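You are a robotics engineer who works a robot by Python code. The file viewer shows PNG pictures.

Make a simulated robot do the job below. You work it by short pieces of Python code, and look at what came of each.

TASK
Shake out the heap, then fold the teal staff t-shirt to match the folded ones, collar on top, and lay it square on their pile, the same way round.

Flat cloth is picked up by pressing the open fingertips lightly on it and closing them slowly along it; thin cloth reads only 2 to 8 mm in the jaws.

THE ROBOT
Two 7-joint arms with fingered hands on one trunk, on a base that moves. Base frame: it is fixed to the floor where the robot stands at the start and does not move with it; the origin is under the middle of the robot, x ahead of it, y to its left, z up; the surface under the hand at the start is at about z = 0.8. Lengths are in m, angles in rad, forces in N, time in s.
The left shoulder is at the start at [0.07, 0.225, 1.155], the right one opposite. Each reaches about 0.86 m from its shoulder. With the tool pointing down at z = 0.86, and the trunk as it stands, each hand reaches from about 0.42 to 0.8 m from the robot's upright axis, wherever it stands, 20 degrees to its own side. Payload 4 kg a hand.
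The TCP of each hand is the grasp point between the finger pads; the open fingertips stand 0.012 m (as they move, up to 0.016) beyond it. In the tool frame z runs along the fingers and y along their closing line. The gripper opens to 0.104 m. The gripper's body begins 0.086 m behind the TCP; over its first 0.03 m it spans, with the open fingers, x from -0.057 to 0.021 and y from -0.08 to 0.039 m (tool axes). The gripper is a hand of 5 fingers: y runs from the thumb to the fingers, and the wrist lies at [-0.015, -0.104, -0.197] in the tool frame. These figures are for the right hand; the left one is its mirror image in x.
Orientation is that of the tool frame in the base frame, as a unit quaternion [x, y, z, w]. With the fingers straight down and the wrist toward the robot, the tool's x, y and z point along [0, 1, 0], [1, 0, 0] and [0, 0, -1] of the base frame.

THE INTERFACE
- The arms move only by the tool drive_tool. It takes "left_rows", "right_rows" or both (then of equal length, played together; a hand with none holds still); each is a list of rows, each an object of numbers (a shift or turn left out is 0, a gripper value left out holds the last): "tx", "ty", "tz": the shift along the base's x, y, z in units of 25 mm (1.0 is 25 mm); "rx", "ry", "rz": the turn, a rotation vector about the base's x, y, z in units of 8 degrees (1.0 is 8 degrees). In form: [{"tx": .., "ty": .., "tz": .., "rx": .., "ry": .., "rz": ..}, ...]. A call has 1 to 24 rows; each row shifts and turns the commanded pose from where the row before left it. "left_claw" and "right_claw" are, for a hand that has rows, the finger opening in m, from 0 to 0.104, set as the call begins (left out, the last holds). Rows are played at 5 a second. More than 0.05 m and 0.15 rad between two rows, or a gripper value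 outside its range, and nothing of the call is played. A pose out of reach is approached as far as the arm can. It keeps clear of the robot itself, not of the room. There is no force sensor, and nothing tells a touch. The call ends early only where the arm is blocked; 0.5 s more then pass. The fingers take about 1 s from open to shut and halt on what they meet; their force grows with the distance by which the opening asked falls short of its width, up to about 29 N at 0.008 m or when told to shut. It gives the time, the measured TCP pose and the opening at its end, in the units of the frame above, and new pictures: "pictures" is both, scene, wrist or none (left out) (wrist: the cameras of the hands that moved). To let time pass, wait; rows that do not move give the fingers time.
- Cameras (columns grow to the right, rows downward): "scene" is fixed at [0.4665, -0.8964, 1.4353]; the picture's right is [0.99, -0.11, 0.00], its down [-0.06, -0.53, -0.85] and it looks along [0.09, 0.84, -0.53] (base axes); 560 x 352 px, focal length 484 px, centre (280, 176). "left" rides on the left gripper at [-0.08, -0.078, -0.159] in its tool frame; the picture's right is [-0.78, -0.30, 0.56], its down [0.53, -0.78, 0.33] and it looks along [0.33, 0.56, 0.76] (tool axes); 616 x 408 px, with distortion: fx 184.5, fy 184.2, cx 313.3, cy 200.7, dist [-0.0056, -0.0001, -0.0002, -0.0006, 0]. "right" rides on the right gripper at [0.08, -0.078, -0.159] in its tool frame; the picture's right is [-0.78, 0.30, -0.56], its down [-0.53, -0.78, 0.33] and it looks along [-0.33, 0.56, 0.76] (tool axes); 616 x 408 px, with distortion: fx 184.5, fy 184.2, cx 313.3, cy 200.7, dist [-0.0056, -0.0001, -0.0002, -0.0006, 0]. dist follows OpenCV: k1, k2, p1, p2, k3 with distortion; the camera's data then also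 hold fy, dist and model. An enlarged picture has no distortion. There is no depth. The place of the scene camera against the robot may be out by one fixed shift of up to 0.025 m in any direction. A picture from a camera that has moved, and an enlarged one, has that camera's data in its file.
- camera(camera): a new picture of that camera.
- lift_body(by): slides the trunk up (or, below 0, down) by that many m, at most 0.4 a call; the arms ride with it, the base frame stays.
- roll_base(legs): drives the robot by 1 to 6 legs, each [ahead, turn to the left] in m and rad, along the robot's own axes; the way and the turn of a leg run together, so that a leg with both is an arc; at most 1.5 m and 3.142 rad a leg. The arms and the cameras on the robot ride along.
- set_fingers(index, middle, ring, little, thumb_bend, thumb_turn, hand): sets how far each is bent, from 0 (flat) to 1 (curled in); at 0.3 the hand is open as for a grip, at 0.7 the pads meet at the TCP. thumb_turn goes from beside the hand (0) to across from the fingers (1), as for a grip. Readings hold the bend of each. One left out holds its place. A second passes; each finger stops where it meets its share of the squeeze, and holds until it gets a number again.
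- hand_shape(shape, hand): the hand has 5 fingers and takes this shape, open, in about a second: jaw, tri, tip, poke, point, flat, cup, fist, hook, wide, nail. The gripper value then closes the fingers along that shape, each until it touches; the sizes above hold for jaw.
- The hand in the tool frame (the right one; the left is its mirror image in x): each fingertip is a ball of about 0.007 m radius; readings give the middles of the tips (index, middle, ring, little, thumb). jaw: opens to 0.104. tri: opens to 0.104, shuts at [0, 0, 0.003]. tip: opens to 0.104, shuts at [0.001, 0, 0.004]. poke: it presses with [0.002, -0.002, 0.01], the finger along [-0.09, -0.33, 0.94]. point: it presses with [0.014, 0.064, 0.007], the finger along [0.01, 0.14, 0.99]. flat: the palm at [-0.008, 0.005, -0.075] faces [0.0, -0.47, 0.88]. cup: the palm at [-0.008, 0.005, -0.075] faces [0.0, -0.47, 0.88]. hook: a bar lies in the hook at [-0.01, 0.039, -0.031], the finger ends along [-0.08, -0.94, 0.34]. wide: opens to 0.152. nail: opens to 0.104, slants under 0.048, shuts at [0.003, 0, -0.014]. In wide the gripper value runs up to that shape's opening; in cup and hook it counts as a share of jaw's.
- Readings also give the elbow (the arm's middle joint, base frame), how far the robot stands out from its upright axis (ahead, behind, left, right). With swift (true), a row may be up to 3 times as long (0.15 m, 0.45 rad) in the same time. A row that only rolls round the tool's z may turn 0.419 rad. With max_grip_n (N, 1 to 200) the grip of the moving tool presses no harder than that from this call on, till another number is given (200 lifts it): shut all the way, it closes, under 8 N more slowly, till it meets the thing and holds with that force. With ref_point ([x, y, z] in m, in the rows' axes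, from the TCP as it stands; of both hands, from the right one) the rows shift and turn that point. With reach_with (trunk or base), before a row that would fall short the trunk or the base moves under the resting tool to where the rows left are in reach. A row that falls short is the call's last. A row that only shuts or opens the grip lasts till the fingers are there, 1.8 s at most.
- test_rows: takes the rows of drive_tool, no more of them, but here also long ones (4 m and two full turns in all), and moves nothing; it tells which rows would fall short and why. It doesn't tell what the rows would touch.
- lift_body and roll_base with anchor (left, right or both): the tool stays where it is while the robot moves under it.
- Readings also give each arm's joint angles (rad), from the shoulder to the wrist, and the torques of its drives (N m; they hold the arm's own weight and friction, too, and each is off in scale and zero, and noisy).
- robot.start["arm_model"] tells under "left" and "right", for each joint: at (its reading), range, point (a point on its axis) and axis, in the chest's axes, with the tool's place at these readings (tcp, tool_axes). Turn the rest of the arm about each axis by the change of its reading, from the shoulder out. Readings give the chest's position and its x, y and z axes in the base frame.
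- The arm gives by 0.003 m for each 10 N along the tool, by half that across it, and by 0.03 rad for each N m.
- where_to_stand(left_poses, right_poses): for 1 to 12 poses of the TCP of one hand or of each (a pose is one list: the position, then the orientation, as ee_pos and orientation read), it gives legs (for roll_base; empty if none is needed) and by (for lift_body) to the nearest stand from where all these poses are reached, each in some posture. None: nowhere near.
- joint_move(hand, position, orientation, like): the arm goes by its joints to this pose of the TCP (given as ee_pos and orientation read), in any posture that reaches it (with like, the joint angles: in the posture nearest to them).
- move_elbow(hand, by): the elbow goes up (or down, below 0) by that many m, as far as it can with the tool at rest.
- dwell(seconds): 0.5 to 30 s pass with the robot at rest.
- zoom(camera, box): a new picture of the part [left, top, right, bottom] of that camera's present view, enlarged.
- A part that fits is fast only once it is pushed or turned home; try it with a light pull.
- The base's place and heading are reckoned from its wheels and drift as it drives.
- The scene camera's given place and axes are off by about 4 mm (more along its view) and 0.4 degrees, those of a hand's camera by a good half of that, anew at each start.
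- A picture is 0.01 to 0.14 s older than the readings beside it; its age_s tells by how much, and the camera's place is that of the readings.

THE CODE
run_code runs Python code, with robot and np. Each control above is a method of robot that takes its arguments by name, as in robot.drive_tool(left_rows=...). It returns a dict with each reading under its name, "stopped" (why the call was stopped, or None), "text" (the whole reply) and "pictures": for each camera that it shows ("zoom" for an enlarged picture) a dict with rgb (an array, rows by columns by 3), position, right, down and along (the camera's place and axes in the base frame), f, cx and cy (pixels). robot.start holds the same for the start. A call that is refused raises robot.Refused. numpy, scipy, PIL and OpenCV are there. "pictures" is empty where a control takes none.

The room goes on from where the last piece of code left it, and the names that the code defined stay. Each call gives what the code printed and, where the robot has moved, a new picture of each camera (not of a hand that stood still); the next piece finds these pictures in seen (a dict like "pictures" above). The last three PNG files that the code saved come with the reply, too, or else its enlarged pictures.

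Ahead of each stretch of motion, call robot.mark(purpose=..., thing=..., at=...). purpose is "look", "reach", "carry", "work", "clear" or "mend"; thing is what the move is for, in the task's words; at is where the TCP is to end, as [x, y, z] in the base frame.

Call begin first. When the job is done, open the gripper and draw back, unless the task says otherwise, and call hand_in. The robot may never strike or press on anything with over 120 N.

Request:
begin()

```text
The code runs in /workdir/runs/start0.
time_s: 0.0
left_ee_pos: [0.5769, -0.0895, 1.1675]
left_orientation: [0.707, 0.707, 0.0, 0.0]
left_finger_gap: 0.1036
left_shape: jaw
left_bend: [0.3, 0.3, 0.3, 0.3, 0.3, 0.97]
left_fingertips: [[-0.0061, 0.0573, 0.0035], [0.011, 0.0591, 0.0036], [0.0283, 0.0596, -0.0008], [0.0425, 0.0573, -0.0183], [0.0002, -0.0586, 0.0019]]
left_joint angles: [1.976, 0.012, -1.457, 1.243, -1.834, 1.595, -1.927]
left_joint torques: [16.08, 3.01, 6.59, -2.99, -0.84, -0.24, -0.14]
left_elbow: [0.373, 0.209, 1.287]
right_ee_pos: [0.3736, -0.5091, 1.1455]
right_orientation: [0.707, 0.707, 0.0, 0.0]
right_finger_gap: 0.1036
right_shape: jaw
right_bend: [0.3, 0.3, 0.3, 0.3, 0.3, 0.97]
right_fingertips: [[0.0063, 0.0591, 0.003], [-0.0108, 0.059, 0.0038], [-0.0281, 0.0584, -0.0001], [-0.0425, 0.0565, -0.0184], [-0.0003, -0.0589, 0.0015]]
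right_joint angles: [0.133, 1.316, 0.803, 1.899, 1.442, -1.899, 0.15]
right_joint torques: [5.26, 12.06, 3.63, 0.27, -0.18, 0.92, 0.0]
right_elbow: [0.093, -0.548, 1.088]
trunk travel left (down, up): [-0.65, 0.29]
robot x, y, heading: [-0.0004, -0.0029, 0.002]
stands out: [0.65, 0.27, 0.31, 0.61]
chest position: [0.0002, -0.0003, 1.1549]
chest axes: [[1.0, 0.0, -0.0002], [0.0, 1.0, 0.0002], [0.0002, -0.0002, 1.0]]
at 0 s; pictures: scene, right, left
```

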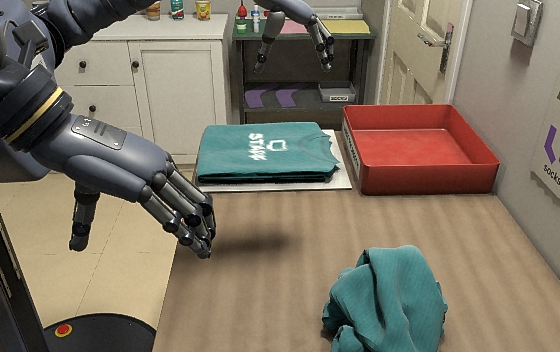

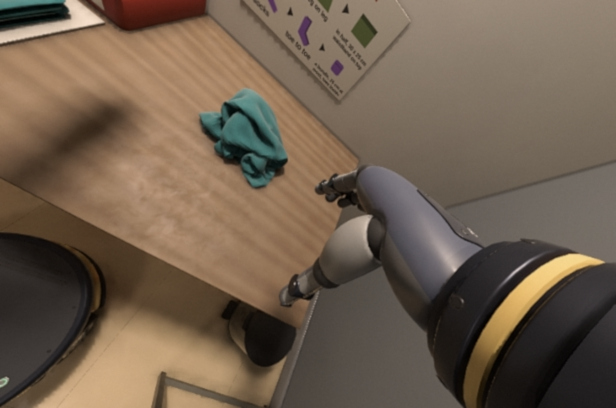

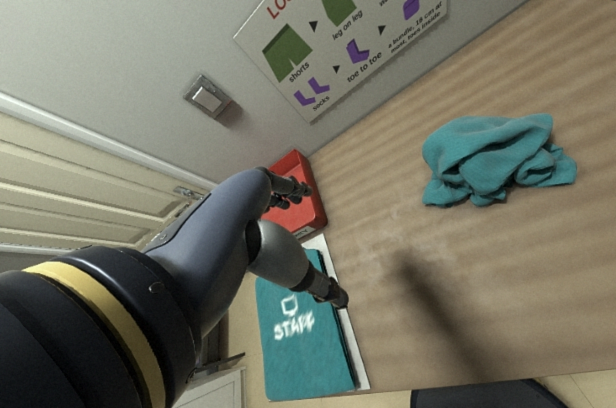

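```python
from PIL import Image
import cv2
print(robot.start.keys())
for k,v in robot.start['pictures'].items():
    print(k,{a:(b if a!='rgb' else b.shape) for a,b in v.items()})
z=robot.zoom(camera='scene',box=[180,100,380,210])
Image.fromarray(z['pictures']['zoom']['rgb']).save('a.png')
print({a:(b if a!='rgb' else b.shape) for a,b in z['pictures']['zoom'].items()})
z=robot.zoom(camera='left',box=[220,0,460,150])
Image.fromarray(z['pictures']['zoom']['rgb']).save('b.png')
z=robot.zoom(camera='left',box=[400,90,600,230])
Image.fromarray(z['pictures']['zoom']['rgb']).save('c.png')
print(robot.start['arm_model'])
```

```text
dict_keys(['stopped', 'text', 'time_s', 'left_ee_pos', 'left_orientation', 'left_finger_gap', 'left_shape', 'left_bend', 'left_fingertips', 'left_joint angles', 'left_joint torques', 'left_elbow', 'right_ee_pos', 'right_orientation', 'right_finger_gap', 'right_shape', 'right_bend', 'right_fingertips', 'right_joint angles', 'right_joint torques', 'right_elbow', 'trunk travel left (down, up)', 'robot x, y, heading', 'stands out', 'chest position', 'chest axes', 'pictures', 'arm_model'])
scene {'position': array([ 0.4665, -0.8964,  1.4353]), 'right': array([ 0.9944, -0.1059,  0.    ]), 'down': array([-0.056 , -0.5256, -0.8489]), 'along': array([ 0.0899,  0.8441, -0.5286]), 'f': 483.6, 'cx': 280.0, 'cy': 176.0, 'age_s': 0.094, 'rgb': (352, 560, 3)}
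right {'position': array([ 0.2966, -0.4289,  1.3041]), 'right': array([ 0.2951, -0.7765,  0.5568]), 'down': array([-0.7782, -0.5333, -0.3315]), 'along': array([ 0.5543, -0.3356, -0.7617]), 'f': 184.5, 'cx': 313.3, 'cy': 200.7, 'fy': 184.2, 'dist': array([-0.0056, -0.0001, -0.0002, -0.0006,  0.    ]), 'model': 'radial', 'age_s': 0.082, 'rgb': (408, 616, 3)}
left {'position': array([ 0.4994, -0.1698,  1.3269]), 'right': array([-0.2976, -0.7762, -0.5559]), 'down': array([-0.7763,  0.5357, -0.3323]), 'along': array([ 0.5558,  0.3326, -0.7619]), 'f': 184.5, 'cx': 313.3, 'cy': 200.7, 'fy': 184.2, 'dist': array([-0.0056, -0.0001, -0.0002, -0.0006,  0.    ]), 'model': 'radial', 'age_s': 0.1, 'rgb': (408, 616, 3)}
{'position': array([ 0.4665, -0.8964,  1.4353]), 'right': array([ 0.9944, -0.1059,  0.    ]), 'down': array([-0.056 , -0.5256, -0.8489]), 'along': array([ 0.0899,  0.8441, -0.5286]), 'f': 1354.0, 'cx': 280.0, 'cy': 234.8, 'age_s': 0.094, 'rgb': (352, 560, 3)}
{'left': {'at': [1.97554, 0.01292, -1.45805, 1.24337, -1.83382, 1.59523, -1.92754], 'range': [[-1.15192, 2.96706], [-0.40143, 2.56563], [-2.56563, 2.56563], [0.03491, 2.51327], [-2.86234, 2.86234], [-2.00713, 2.00713], [-3.00197, 3.00197]], 'point': [[0.0698, 0.1553, 0.0], [0.0698, 0.2253, 0.0], [0.1608, 0.2266, 0.039], [0.3724, 0.2097, 0.1322], [0.4163, 0.1234, 0.1617], [0.4721, -0.074, 0.2101], [0.5052, -0.074, 0.1662]], 'axis': [[0.0, -1.0, 0.0002], [-0.394, 0.0002, 0.9191], [-0.919, -0.013, -0.394], [0.3928, -0.1127, -0.9127], [-0.2648, 0.9366, -0.2296], [0.7483, 0.3497, 0.5637], [-0.6016, -0.0003, 0.7988]], 'slides': [False, False, False, False, False, False, False], 'tcp': [0.5765, -0.089, 0.0129], 'tool_axes': [[-0.0005, 1.0, 0.0], [1.0, 0.0005, -0.0002], [-0.0002, 0.0, -1.0]]}, 'right': {'at': [0.13265, 1.31615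, 0.8032, 1.89927, 1.44217, -1.89927, 0.1494], 'range': [[-1.15192, 2.96706], [-0.40143, 2.56563], [-2.56563, 2.56563], [0.03491, 2.51327], [-2.86234, 2.86234], [-2.00713, 2.00713], [-3.00197, 3.00197]], 'point': [[0.0698, -0.1547, 0.0001], [0.0698, -0.2247, 0.0001], [0.0731, -0.3205, -0.0246], [0.0927, -0.5477, -0.0665], [0.1521, -0.5532, 0.0152], [0.2688, -0.5236, 0.1883], [0.3019, -0.5235, 0.1443]], 'axis': [[0.0, -1.0, 0.0002], [-0.9912, 0.0, -0.1324], [0.0334, -0.9678, -0.2494], [-0.8022, -0.1748, 0.5709], [0.5535, 0.1408, 0.8209], [0.1191, -0.9889, 0.0893], [0.6017, 0.0003, -0.7987]], 'slides': [False, False, False, False, False, False, False], 'tcp': [0.3732, -0.5085, -0.009], 'tool_axes': [[-0.0001, 1.0, 0.0002], [1.0, 0.0001, -0.0002], [-0.0002, 0.0002, -1.0]]}}
at 0 s; pictures: a.png, b.png, c.png
```

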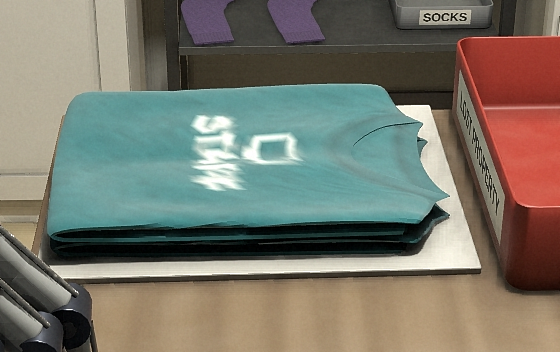

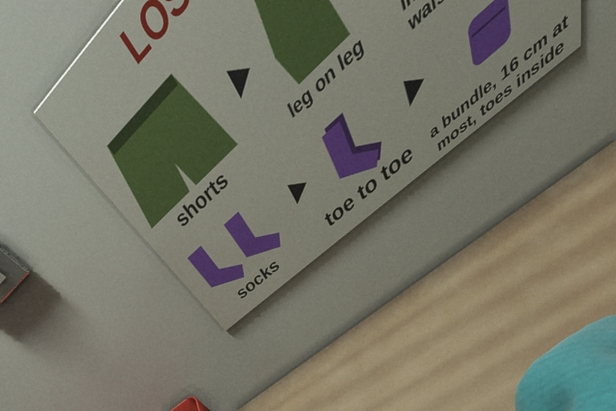

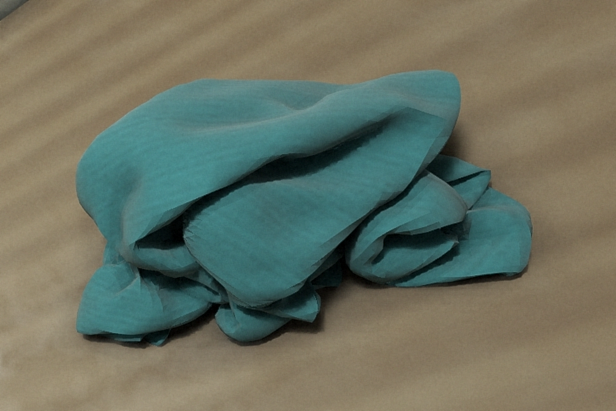

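```python
def proj(c,P):
    P=np.asarray(P,float); d=P-c['position']
    x=d@c['right']; y=d@c['down']; z=d@c['along']
    x=x/z;y=y/z
    if 'dist' in c and c.get('dist') is not None:
        k1,k2,p1,p2,k3=c['dist']; r2=x*x+y*y
        f=1+k1*r2+k2*r2*r2+k3*r2**3
        x,y=x*f+2*p1*x*y+p2*(r2+2*x*x), y*f+p1*(r2+2*y*y)+2*p2*x*y
    u=c['cx']+c['f']*x; v=c['cy']+c.get('fy',c['f'])*y
    u=np.where(z>0.01,u,-1e4)
    return np.stack([u,v],-1)
def ray(c,u,v):
    x=(u-c['cx'])/c['f']; y=(v-c['cy'])/c.get('fy',c['f'])
    if c.get('dist') is not None:
        K=np.eye(3); p=cv2.undistortPoints(np.array([[[x,y]]],float),K,np.array(c['dist'],float))[0,0]; x,y=p
    d=c['along']+x*c['right']+y*c['down']; return d/np.linalg.norm(d)
def hit(c,u,v,z=0.8):
    d=ray(c,u,v); return c['position']+d*(z-c['position'][2])/d[2]
def tri(obs):
    A=np.zeros((3,3));b=np.zeros(3)
    for c,u,v in obs:
        d=ray(c,u,v);M=np.eye(3)-np.outer(d,d);A+=M;b+=M@c['position']
    p=np.linalg.solve(A,b)
    return p,[np.round(proj(c,p)-[u,v],1) for c,u,v in obs]
def ortho(c,xr=(0.2,1.1),yr=(-0.9,0.6),z=0.8,s=700,grid=0.1):
    # image up = +x, image left = +y
    H=int((xr[1]-xr[0])*s);W=int((yr[1]-yr[0])*s)
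    X,Y=np.meshgrid(xr[1]-(np.arange(H)+.5)/s,yr[1]-(np.arange(W)+.5)/s,indexing='ij')
    uv=proj(c,np.stack([X,Y,np.full_like(X,z)],-1)).astype(np.float32)
    im=cv2.remap(c['rgb'],uv[...,0]-.5,uv[...,1]-.5,cv2.INTER_CUBIC)
    im=np.ascontiguousarray(im)
    if grid:
        ov=im.copy()
        for x in np.arange(np.ceil(xr[0]/grid)*grid,xr[1],grid):
            r=int((xr[1]-x)*s);cv2.line(ov,(0,r),(W,r),(255,255,0),1);cv2.putText(im,'%.2f'%x,(2,r-2),0,0.4,(255,255,0),1);cv2.putText(ov,'%.2f'%x,(2,r-2),0,0.4,(255,255,0),1)
        for y in np.arange(np.ceil(yr[0]/grid)*grid,yr[1],grid):
            q=int((yr[1]-y)*s);cv2.line(ov,(q,0),(q,H),(255,255,0),1);cv2.putText(im,'%.2f'%y,(q+2,12),0,0.4,(255,255,0),1);cv2.putText(ov,'%.2f'%y,(q+2,12),0,0.4,(255,255,0),1)
        im=cv2.addWeighted(ov,0.35,im,0.65,0)
    return im
def save(im,n): Image.fromarray(im).save(n)
P0=robot.start['pictures']
for k,n in zip(['scene','left','right'],'abc'):
    save(ortho(P0[k],xr=(0.1,1.2),yr=(-1.0,0.7),s=600),n+'.png')
```

```text
at 0 s; pictures: a.png, b.png, c.png
```

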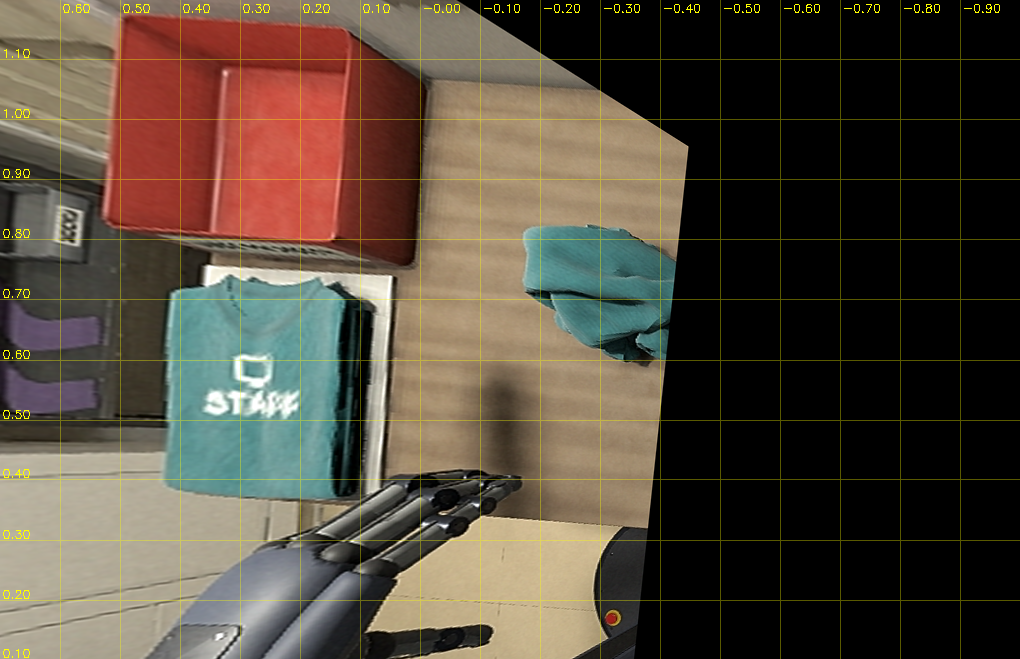

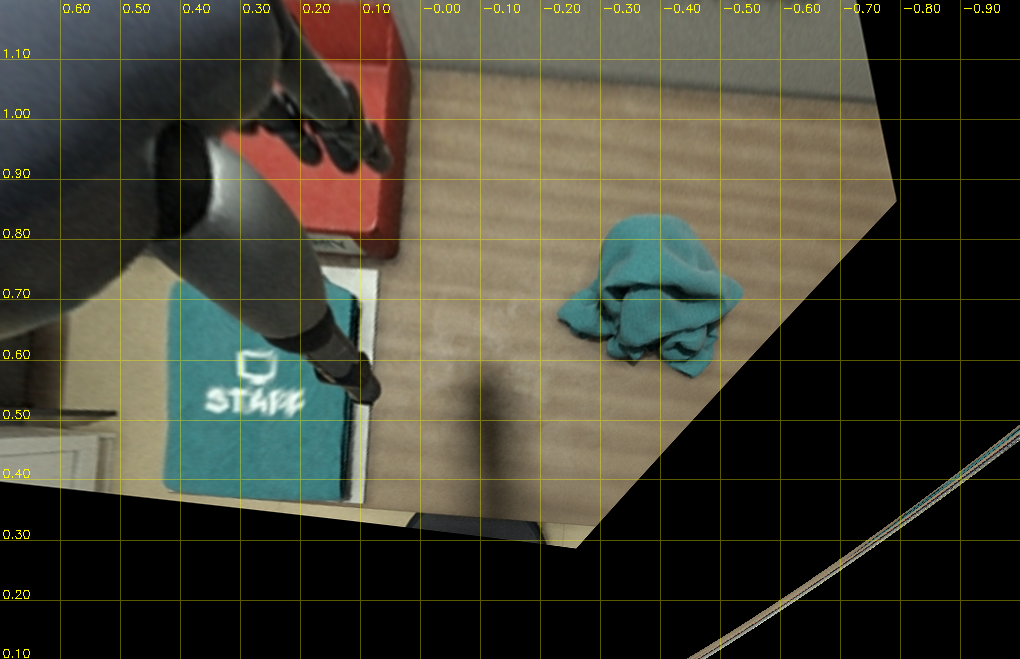

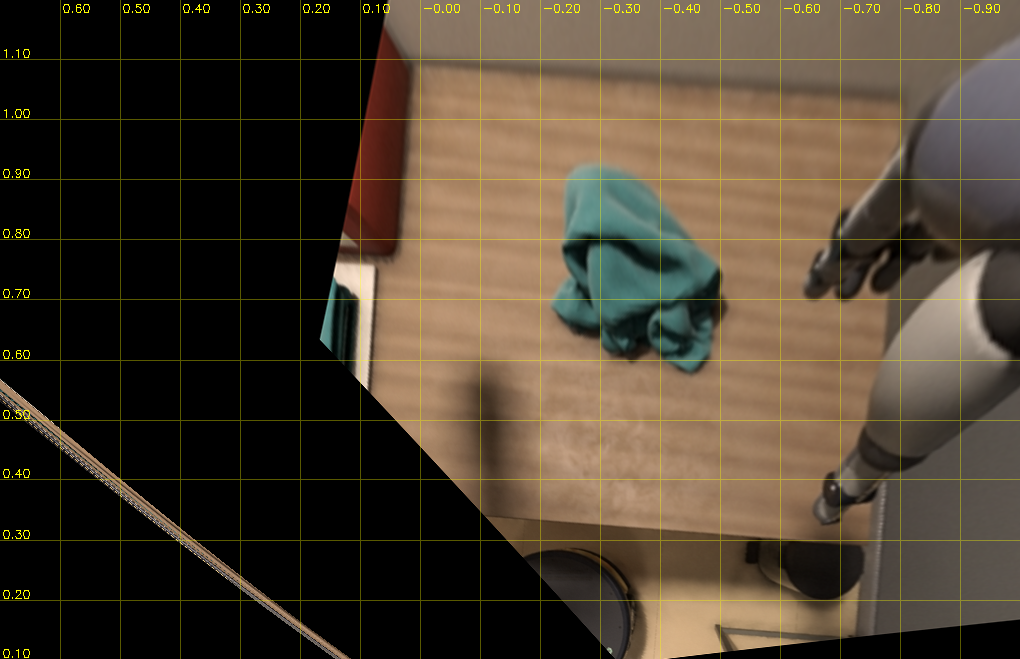

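```python
def zoom(cam,box,n=None):
    z=robot.zoom(camera=cam,box=box)['pictures']['zoom']
    if n: save(z['rgb'],n)
    return z
zl=zoom('left',[235,220,400,408],'a.png')
zp=zoom('right',[230,0,430,120],'b.png')
zr=zoom('right',[170,75,320,195],'c.png')
```

```text
at 0 s; pictures: a.png, b.png, c.png
```

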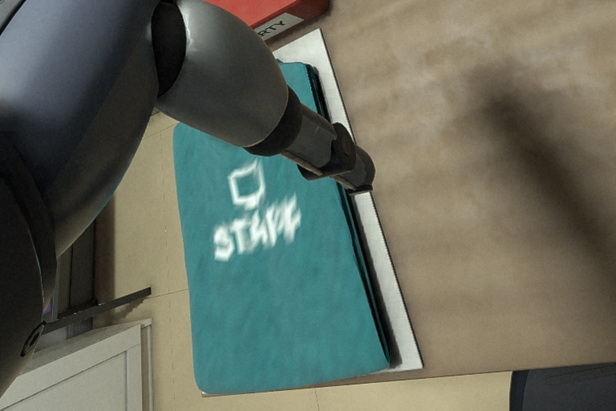

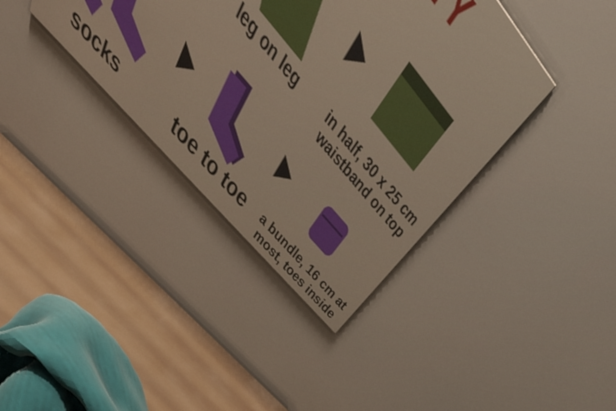

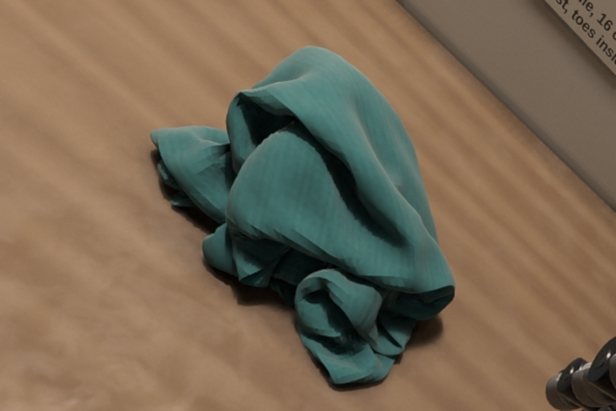

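```python
z1=zoom('scene',[270,120,363,195],'a.png')
z2=zoom('scene',[188,130,281,195],'b.png')
z3=zoom('right',[0,0,110,60],'c.png')
```

```text
at 0 s; pictures: a.png, b.png, c.png
```

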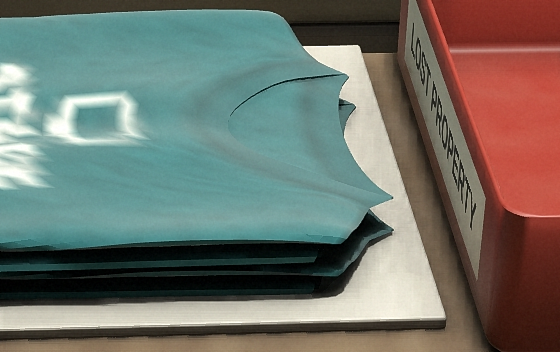

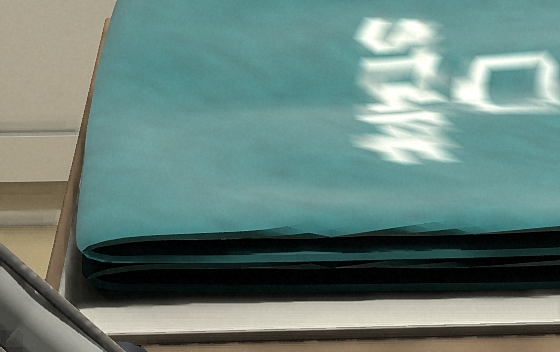

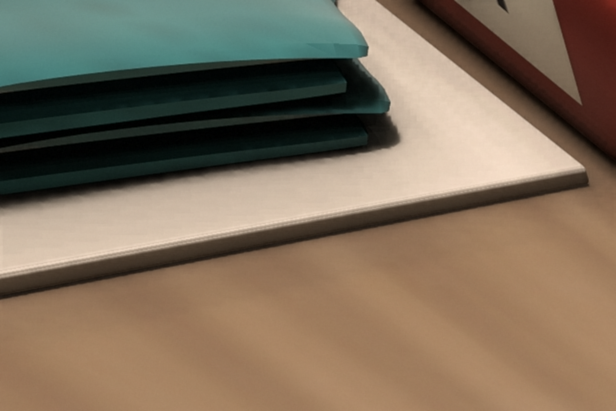

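```python
p,e=tri([(z3,583,170),(zl,320,28)]);print('board corner',p,e)
print(proj(z1,p))
print(hit(z1,445,318,p[2]))
zs=zoom('scene',[180,100,380,210])
# print
zl2=zoom('left',[255,280,335,350],'a.png')
zs2=zoom('scene',[225,120,318,178],'b.png')
save(ortho(zl,xr=(0.3,0.8),yr=(0.0,0.5),z=0.85,s=1400,grid=0.05),'c.png')
```

```text
board corner [0.74333152 0.06224945 0.81297988] [array([-0.7,  0.1]), array([ 0. , -0.2])]
[447.76695201 280.20375747]
[0.73377378 0.02773537 0.81297988]
at 0 s; pictures: a.png, b.png, c.png
```

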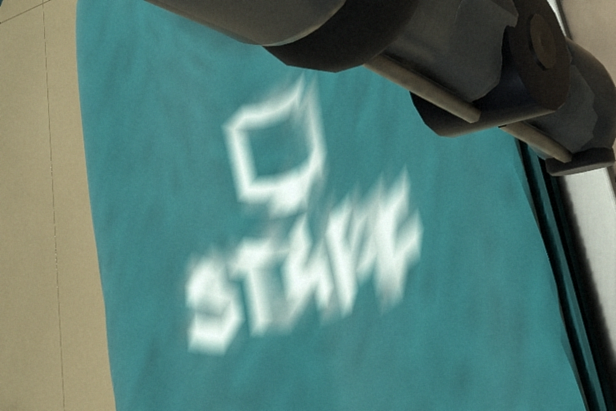

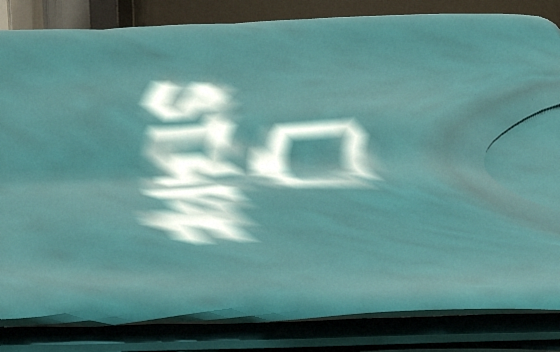

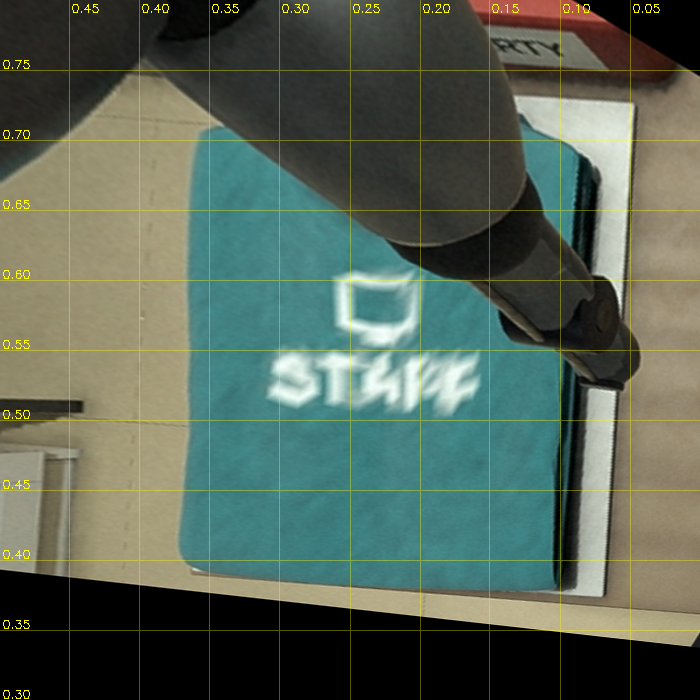

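```python
from scipy.spatial.transform import Rotation as Rot
S=robot.start
def tips(r,h):
    R=Rot.from_quat(r[h+'_orientation']).as_matrix()
    return np.array(r[h+'_ee_pos'])+np.array(r[h+'_fingertips'])@R.T
def marked(c,pts,n,col=(255,0,0)):
    im=c['rgb'].copy()
    for p in pts:
        u,v=proj(c,p); cv2.circle(im,(int(u),int(v)),3,col,-1)
    save(im,n)
za=zoom('scene',[240,10,345,80]); marked(za,tips(S,'left'),'a.png')
zb=zoom('scene',[160,200,255,265]); marked(zb,tips(S,'right'),'b.png')
zc=zoom('scene',[40,200,135,265]); marked(zc,tips(S,'right'),'c.png')
for z,h in [(za,'left'),(zb,'right'),(zc,'right')]: print(proj(z,tips(S,h)).round(), z['f'])
```

```text
[[456. 252.]
 [452. 236.]
 [445. 208.]
 [433. 148.]
 [117. 253.]] 2431.6
[[ 265.  106.]
 [ 263.  167.]
 [ 255.  211.]
 [ 231.  181.]
 [-404.  164.]] 2618.6
[[915. 106.]
 [913. 167.]
 [905. 211.]
 [881. 181.]
 [246. 164.]] 2618.6
at 0 s; pictures: a.png, b.png, c.png
```

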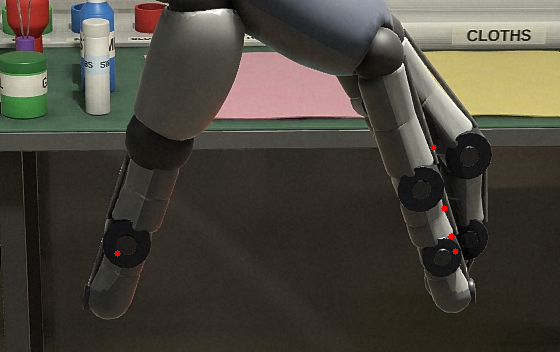

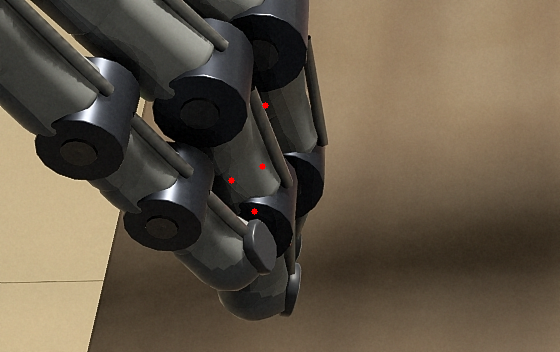

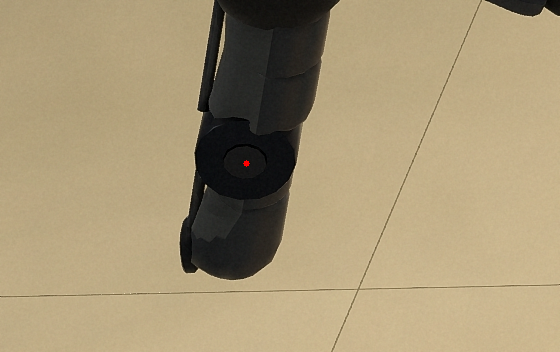

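```python
from scipy.optimize import least_squares
tl,tr=tips(S,'left'),tips(S,'right')
obs=[(za,tl[4],(110,297)),(za,tl[0],(448,292)),(zc,tr[4],(233,240)),(zb,tr[2],(252,288)),(zb,tr[3],(228,256)),(z1,np.array([0.7433,0.0622,0.813]),(445,318))]
def fixc(c,x):
    c=dict(c);R=Rot.from_rotvec(x[3:6]).as_matrix()
    c['position']=c['position']+x[:3]
    for k in('right','down','along'):c[k]=R@c[k]
    return c
def res(x):
    r=[(proj(fixc(c,x),p)-uv)/4 for c,p,uv in obs]
    return np.concatenate(r+[x[:3]/0.02,x[3:]/0.005])
s=least_squares(res,np.zeros(6));SX=s.x;print(SX,s.fun.round(1))
def sc(c): return fixc(c,SX)
print('logo',tri([(sc(zs2),315,153),(zl2,278,143)]))
print('S',tri([(sc(zs2),185,97),(zl2,212,305)]))
print('shoulder',tri([(sc(z1),368,207),(z3,367,46)]))
print('board near',tri([(sc(z2),195,333),(zl,423,369)]))
save(ortho(sc(zs),xr=(0.3,0.8),yr=(0.0,0.5),z=0.85,s=1400,grid=0.05),'a.png')
```

```text
[-0.00070353  0.00804798  0.00502665  0.00804868 -0.00030507 -0.00469744] [ 0.3 -0.3  0.6  0.5  0.3 -0.2 -0.3 -0.3 -0.2  0.7 -0.4 -1.  -0.   0.4
  0.3  1.6 -0.1 -0.9]
logo (array([0.58347273, 0.23043518, 0.84727255]), [array([ 1.5, -0.2]), array([0.3, 1.3])])
S (array([0.53002255, 0.29395254, 0.84559837]), [array([-0.7,  0.1]), array([-0.2, -0.8])])
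shoulder (array([0.70663346, 0.10115677, 0.84709342]), [array([-6.8, 15.2]), array([ -8. , -28.6])])
board near (array([0.399714  , 0.06723079, 0.83355645]), [array([-68.2, -23.1]), array([ -5.2, -43.8])])
at 0 s; pictures: a.png
```

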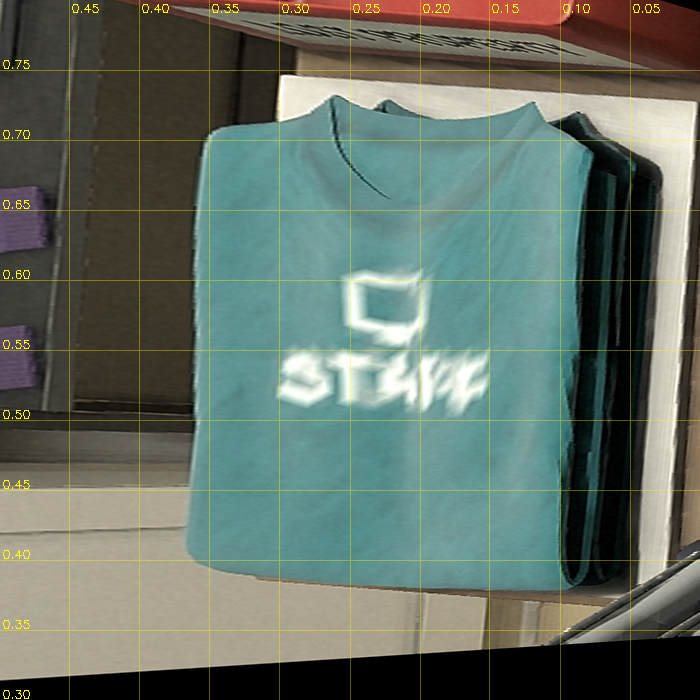

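```python
def mosaic(cam,box,nx,ny,n=None,gam=0.7):
    l,t,r,b=box; zs=[]
    for j in range(ny):
        for i in range(nx):
            zs.append(zoom(cam,[l+(r-l)*i/nx,t+(b-t)*j/ny,l+(r-l)*(i+1)/nx,t+(b-t)*(j+1)/ny]))
    return zs
def gamma(im,g=0.65): return (255*(im/255.)**g).astype(np.uint8)
def up(im,k=2): return cv2.resize(im,None,fx=k,fy=k,interpolation=cv2.INTER_CUBIC)
h1=zoom('left',[415,110,520,215]);h2=zoom('left',[490,110,590,200]);h3=zoom('scene',[310,235,460,352])
for h,n in zip((h1,h2,h3),'abc'): save(up(gamma(h['rgb']),1.6),n+'.png')
```

```text
at 0 s; pictures: a.png, b.png, c.png
```

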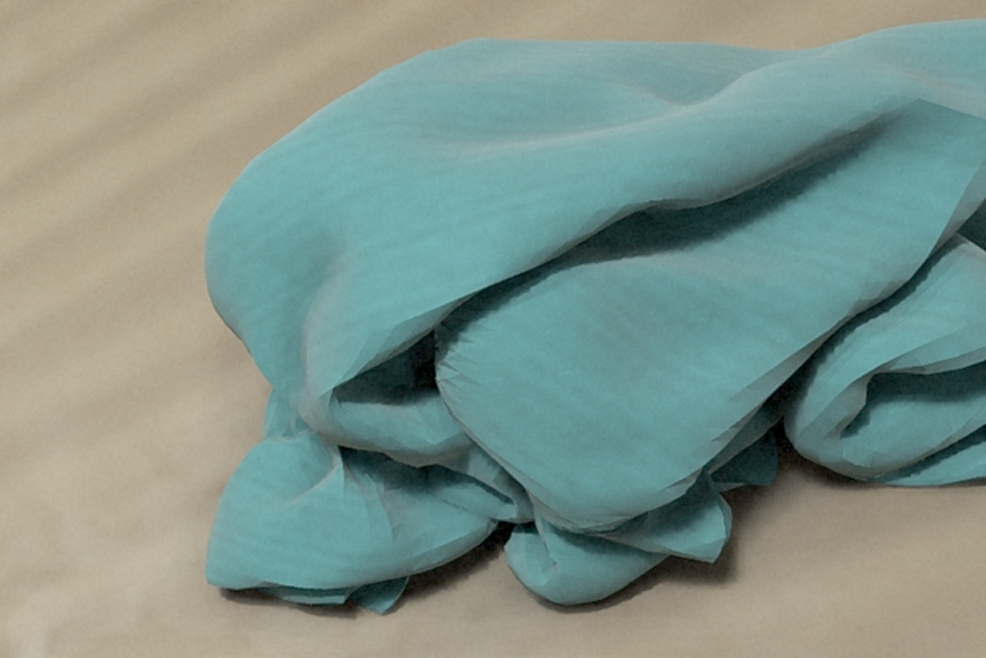

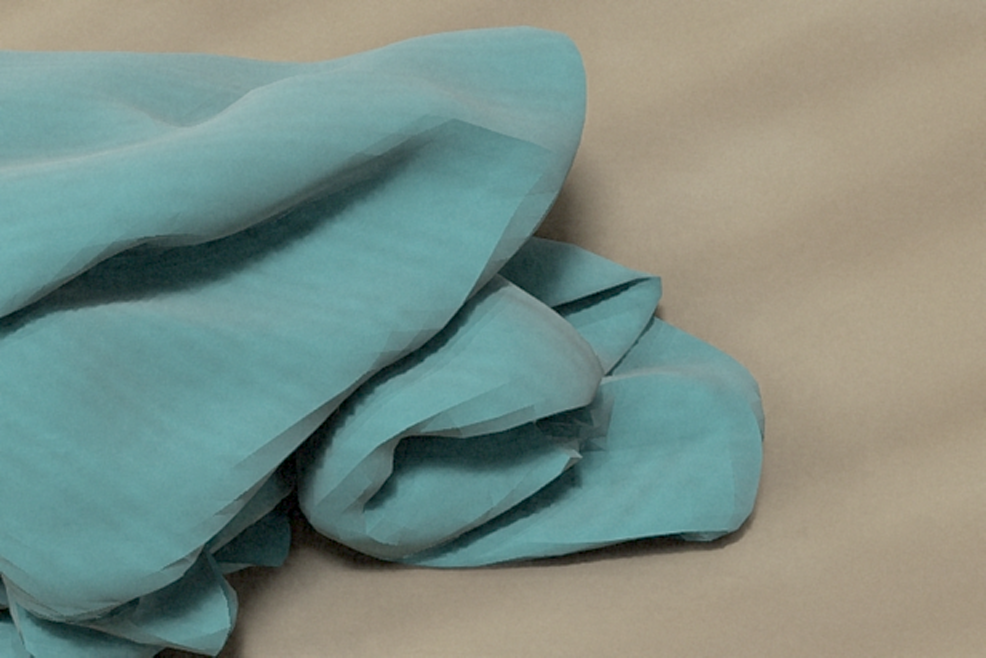

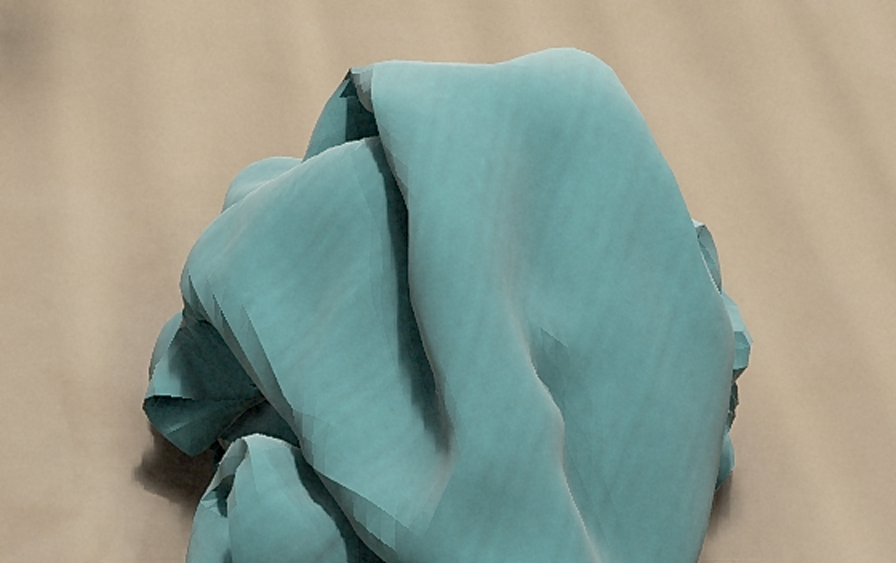

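```python
f1=zoom('right',[0,200,330,408]);save(up(gamma(f1['rgb']),1.6),'a.png')
h4=zoom('right',[190,105,300,192]);save(up(gamma(h4['rgb']),1.6),'b.png')
save(ortho(P0['right'],xr=(-0.7,0.8),yr=(-1.4,0.4),z=0.0,s=500),'c.png')
```

```text
at 0 s; pictures: a.png, b.png, c.png
```

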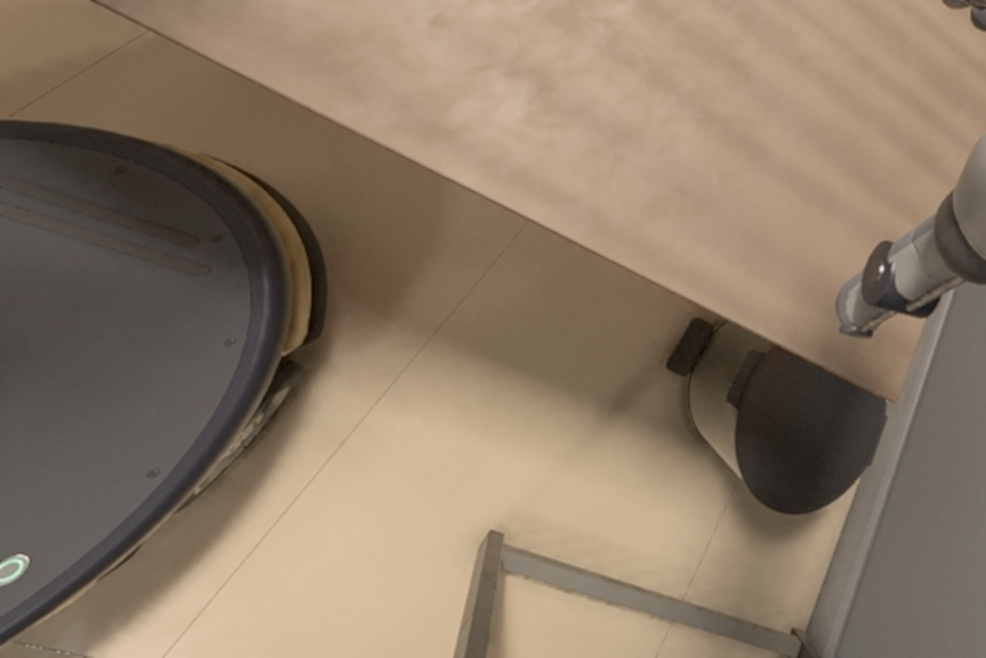

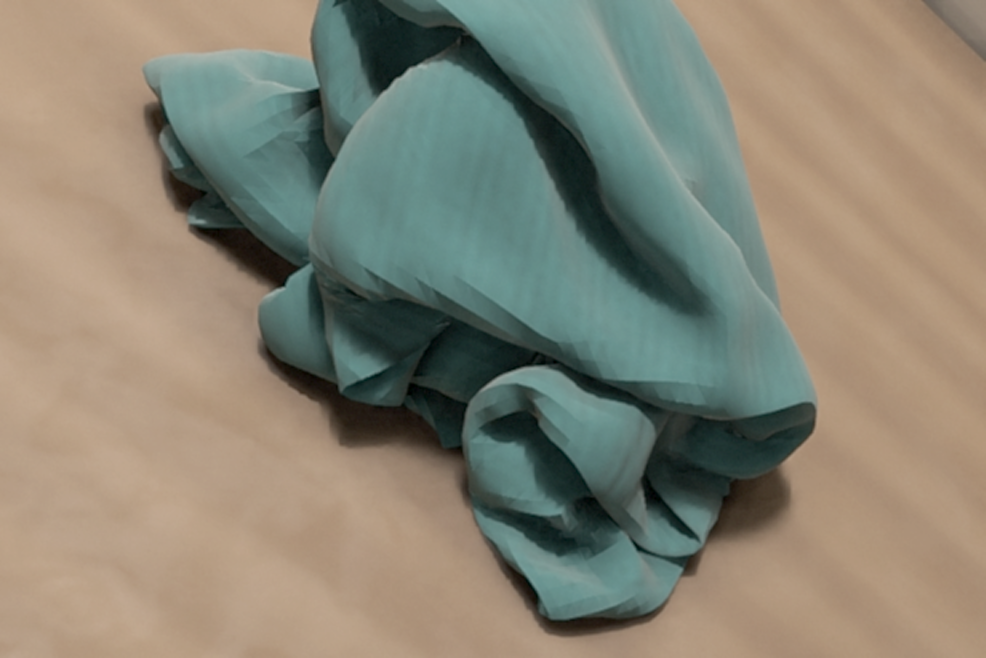

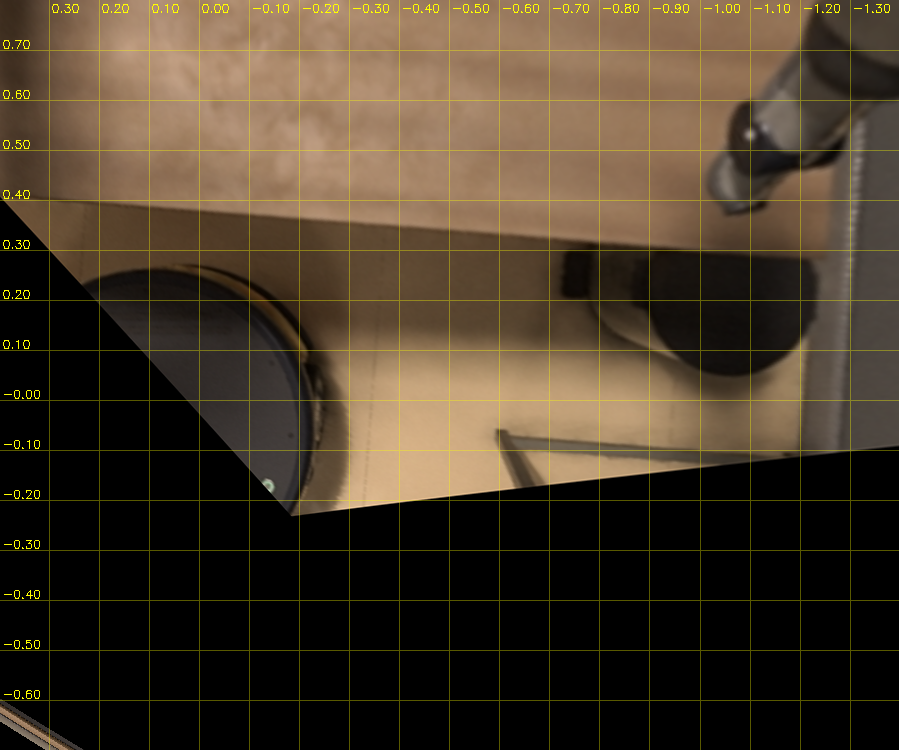

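```python
from scipy.spatial.transform import Slerp
R0=Rot.from_quat([0.70710678,0.70710678,0,0])
def ori(yaw=0,pitch=0,roll=0):
    return Rot.from_euler('z',yaw,degrees=True)*Rot.from_euler('y',-pitch,degrees=True)*Rot.from_euler('x',roll,degrees=True)*R0
ST={'r':robot.start}
def upd(r):
    ST['r']=r
    if r.get('stopped'): print('STOPPED:',r['stopped'])
    return r
def pose(h):
    r=ST['r'];return np.array(r[h+'_ee_pos'],float),Rot.from_quat(r[h+'_orientation'])
def status(full=False):
    r=ST['r']
    for h in('left','right'):
        p,R=pose(h);e=(R*R0.inv()).as_euler('ZYX',degrees=True)*[1,-1,1]
        print(h,p.round(3),'ypr',e.round(0),'gap',r[h+'_finger_gap'],'elb',r[h+'_elbow'],'q',np.round(r[h+'_joint angles'],2))
    print('t',r['time_s'],'base',r['robot x, y, heading'],'chest',r['chest position'],'out',r['stands out'])
def mkrows(poses):
    rows=[]
    for (p0,Ra),(p1,Rb) in zip(poses[:-1],poses[1:]):
        d=(p1-p0)/0.025;w=np.degrees((Rb*Ra.inv()).as_rotvec())/8
        rows.append(dict(zip(['tx','ty','tz','rx','ry','rz'],[float(round(v,4)) for v in np.r_[d,w]])))
    return rows
def plan(L=None,R=None,v=0.04,w=0.13,ns=None):
    # L,R: lists of waypoints (pos,Rot or None); synchronised per segment
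    W={h:[pose(h)]+list(x) for h,x in(('left',L),('right',R)) if x}
    for h in W:
        for i in range(1,len(W[h])):
            p,q=W[h][i]; W[h][i]=(np.array(p,float) if p is not None else W[h][i-1][0], q if q is not None else W[h][i-1][1])
    out={h:[W[h][0]] for h in W}
    for i in range(1,len(next(iter(W.values())))):
        vv=v[i-1] if np.ndim(v) else v
        n=max(1,max(int(np.ceil(max(np.linalg.norm(W[h][i][0]-W[h][i-1][0])/vv,(W[h][i][1]*W[h][i-1][1].inv()).magnitude()/w)-1e-6)) for h in W))
        if ns and ns[i-1]: n=ns[i-1]
        for h in W:
            (a,Ra),(b,Rb)=W[h][i-1],W[h][i];rv=(Rb*Ra.inv()).as_rotvec()
            for k in range(1,n+1): out[h].append((a+(b-a)*k/n,Rot.from_rotvec(rv*k/n)*Ra))
    return {h+'_rows':mkrows(out[h]) for h in out}
def test(L=None,R=None,**k):
    rows=plan(L,R,**k)
    if len(next(iter(rows.values())))>24: rows=plan(L,R,v=0.15,w=0.4)
    r=robot.test_rows(**rows);print(r['text'])
def go(L=None,R=None,lc=None,rc=None,v=0.04,w=0.13,ns=None,**kw):
    rows=plan(L,R,v,w,ns);n=len(next(iter(rows.values())))
    for i in range(0,n,24):
        a={k:x[i:i+24] for k,x in rows.items()}
        if lc is not None:a['left_claw']=lc
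        if rc is not None:a['right_claw']=rc
        r=upd(robot.drive_tool(**a,**kw))
        if r.get('stopped'):break
    for h,x in(('left',L),('right',R)):
        if x and x[-1][0] is not None:
            e=np.linalg.norm(pose(h)[0]-x[-1][0])
            if e>0.004: print(h,'off by',(pose(h)[0]-x[-1][0]).round(4))
    return r
def cam(n): return robot.camera(camera=n)['pictures'][n]
test(L=[([0.45,0.15,1.17],ori(-15))],R=[([0.45,-0.15,1.17],ori(15))])
# heap features
def hp(h,u,v): return (h,u/1.6,v/1.6)
print('left lobe tip',tri([hp(h1,207,580),hp(h4,145,68)]))
print('mid tip',tri([hp(h1,720,560),hp(h4,340,392),hp(sc(h3),145,405)]))
print('right lobe tip',tri([hp(h2,712,538),hp(h4,545,612)]))
print('right top',tri([hp(h2,585,90),hp(h4,815,410)]))
print('top left',tri([hp(h1,305,400),hp(sc(h3),350,70)]))
```

```text
every row is in reach
left fingertips at the last pose, as now bent (base frame): [[0.504, 0.129, 1.167], [0.51, 0.145, 1.166], [0.515, 0.161, 1.17], [0.516, 0.177, 1.189], [0.393, 0.165, 1.168]]
right fingertips at the last pose, as now bent (base frame): [[0.504, -0.129, 1.168], [0.509, -0.145, 1.167], [0.514, -0.162, 1.171], [0.516, -0.177, 1.19], [0.392, -0.165, 1.169]]
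left lobe tip (array([ 0.67111607, -0.22615108,  0.82070358]), [array([ 0.1, -0.8]), array([-0.8,  0.3])])
mid tip (array([ 0.59379306, -0.3475882 ,  0.82991854]), [array([-2.8, -2.1]), array([0.6, 2.3]), array([-1.6, -1.2])])
right lobe tip (array([ 0.57097324, -0.44630632,  0.81373947]), [array([ 0.8, -3.9]), array([-2.4,  1. ])])
right top (array([ 0.67217308, -0.4839522 ,  0.87744514]), [array([  7.2, -21.7]), array([-11.9,   4.3])])
top left (array([ 0.67860167, -0.2746047 ,  0.90716236]), [array([0.9, 0.9]), array([ 1.2, -0.4])])
at 0 s; pictures: scene
```

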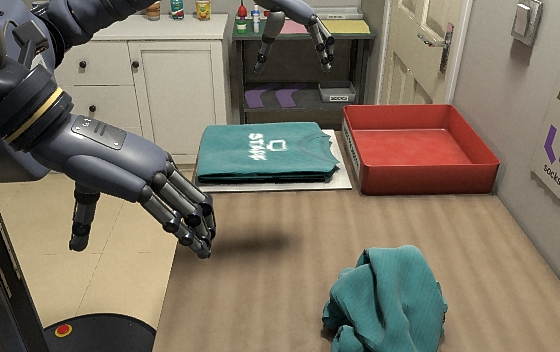

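```python
robot.mark(purpose='reach',thing='heap (teal staff t-shirt)',at=[0.45,-0.15,1.17])
go(L=[([0.45,0.15,1.17],ori(-15))],R=[([0.45,-0.15,1.17],ori(15))],v=0.045)
status()
PL=cam('left');PR=cam('right')
zpl=zoom('left',[150,150,480,370])
zpr=zoom('right',[0,0,260,172])
save(ortho(PL,xr=(0.3,0.8),yr=(0.0,0.5),z=0.847,s=1400,grid=0.05),'a.png')
save(ortho(PR,xr=(0.3,0.8),yr=(0.0,0.5),z=0.847,s=1400,grid=0.05),'b.png')
```

```text
left [0.45  0.151 1.17 ] ypr [-15.  -0.  -0.] gap 0.1036 elb [0.277, 0.467, 1.242] q [ 1.94  0.88 -1.25  2.09 -1.59  1.61 -2.17]
right [ 0.45  -0.148  1.17 ] ypr [15.  0. -0.] gap 0.1036 elb [0.162, -0.433, 1.394] q [-0.31  2.41  0.83  2.09  1.93 -0.97  0.87]
t 3.0 base [-0.0004, -0.0029, 0.002] chest [0.0002, -0.0004, 1.1543] out [0.53, 0.27, 0.54, 0.51]
at 3 s; pictures: scene, right, left, a.png, b.png
```

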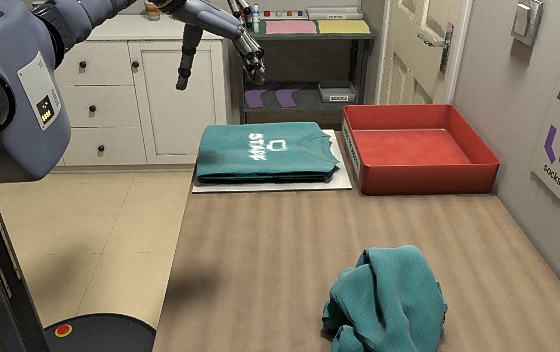

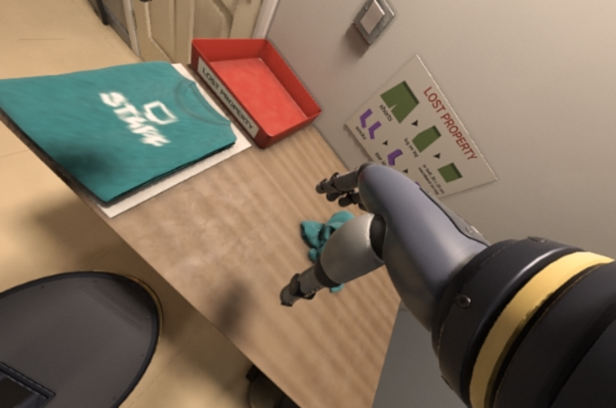

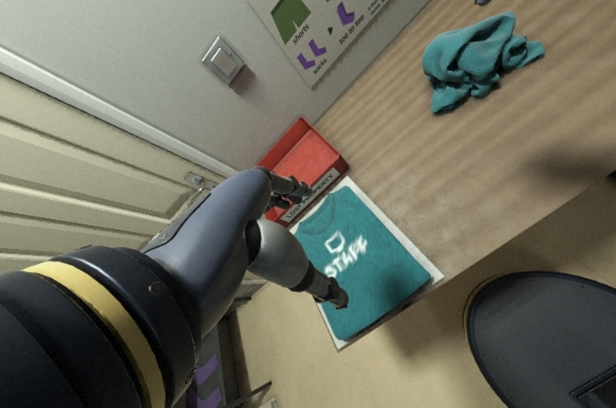

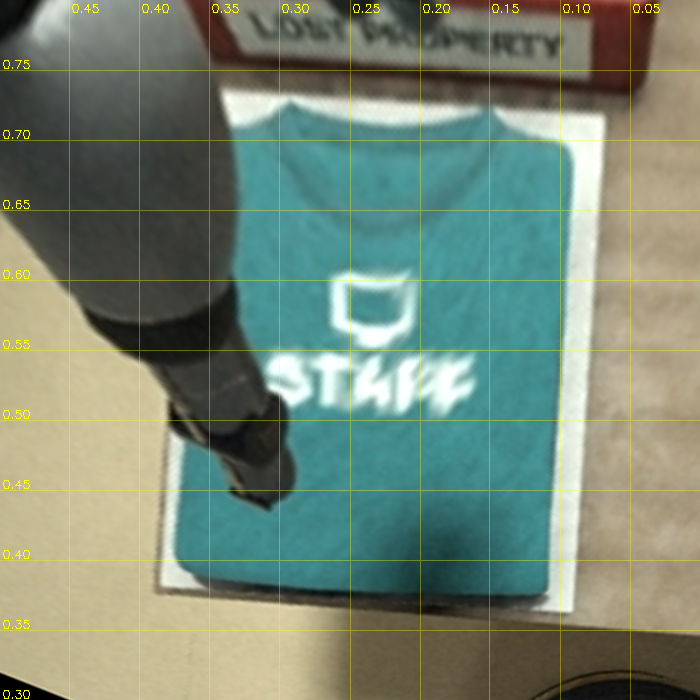

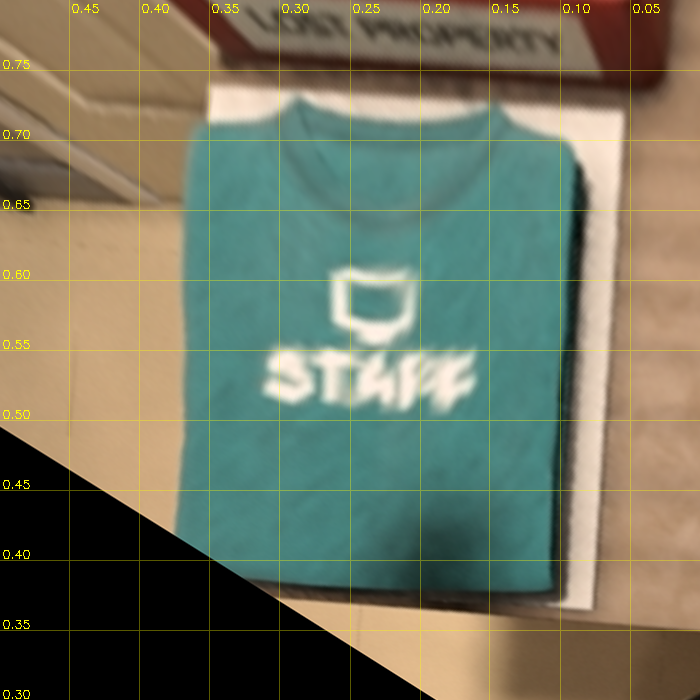

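```python
robot.mark(purpose='reach',thing='heap (teal staff t-shirt)',at=[0.5,-0.44,1.17])
r=upd(robot.roll_base(legs=[[0,-1.35]]))
status()
```

```text
left [ 0.226 -0.418  1.17 ] ypr [-95.  -0.  -0.] gap 0.1036 elb [0.507, -0.194, 1.242] q [ 1.94  0.88 -1.25  2.09 -1.59  1.61 -2.17]
right [-0.07  -0.468  1.17 ] ypr [-65.   0.  -0.] gap 0.1036 elb [-0.4, -0.233, 1.394] q [-0.31  2.41  0.83  2.09  1.93 -0.97  0.87]
t 6.6 base [0.0031, -0.0019, -1.397] chest [-0.0004, -0.0002, 1.1543] out [0.53, 0.27, 0.54, 0.51]
at 7 s; pictures: scene, right, left
```

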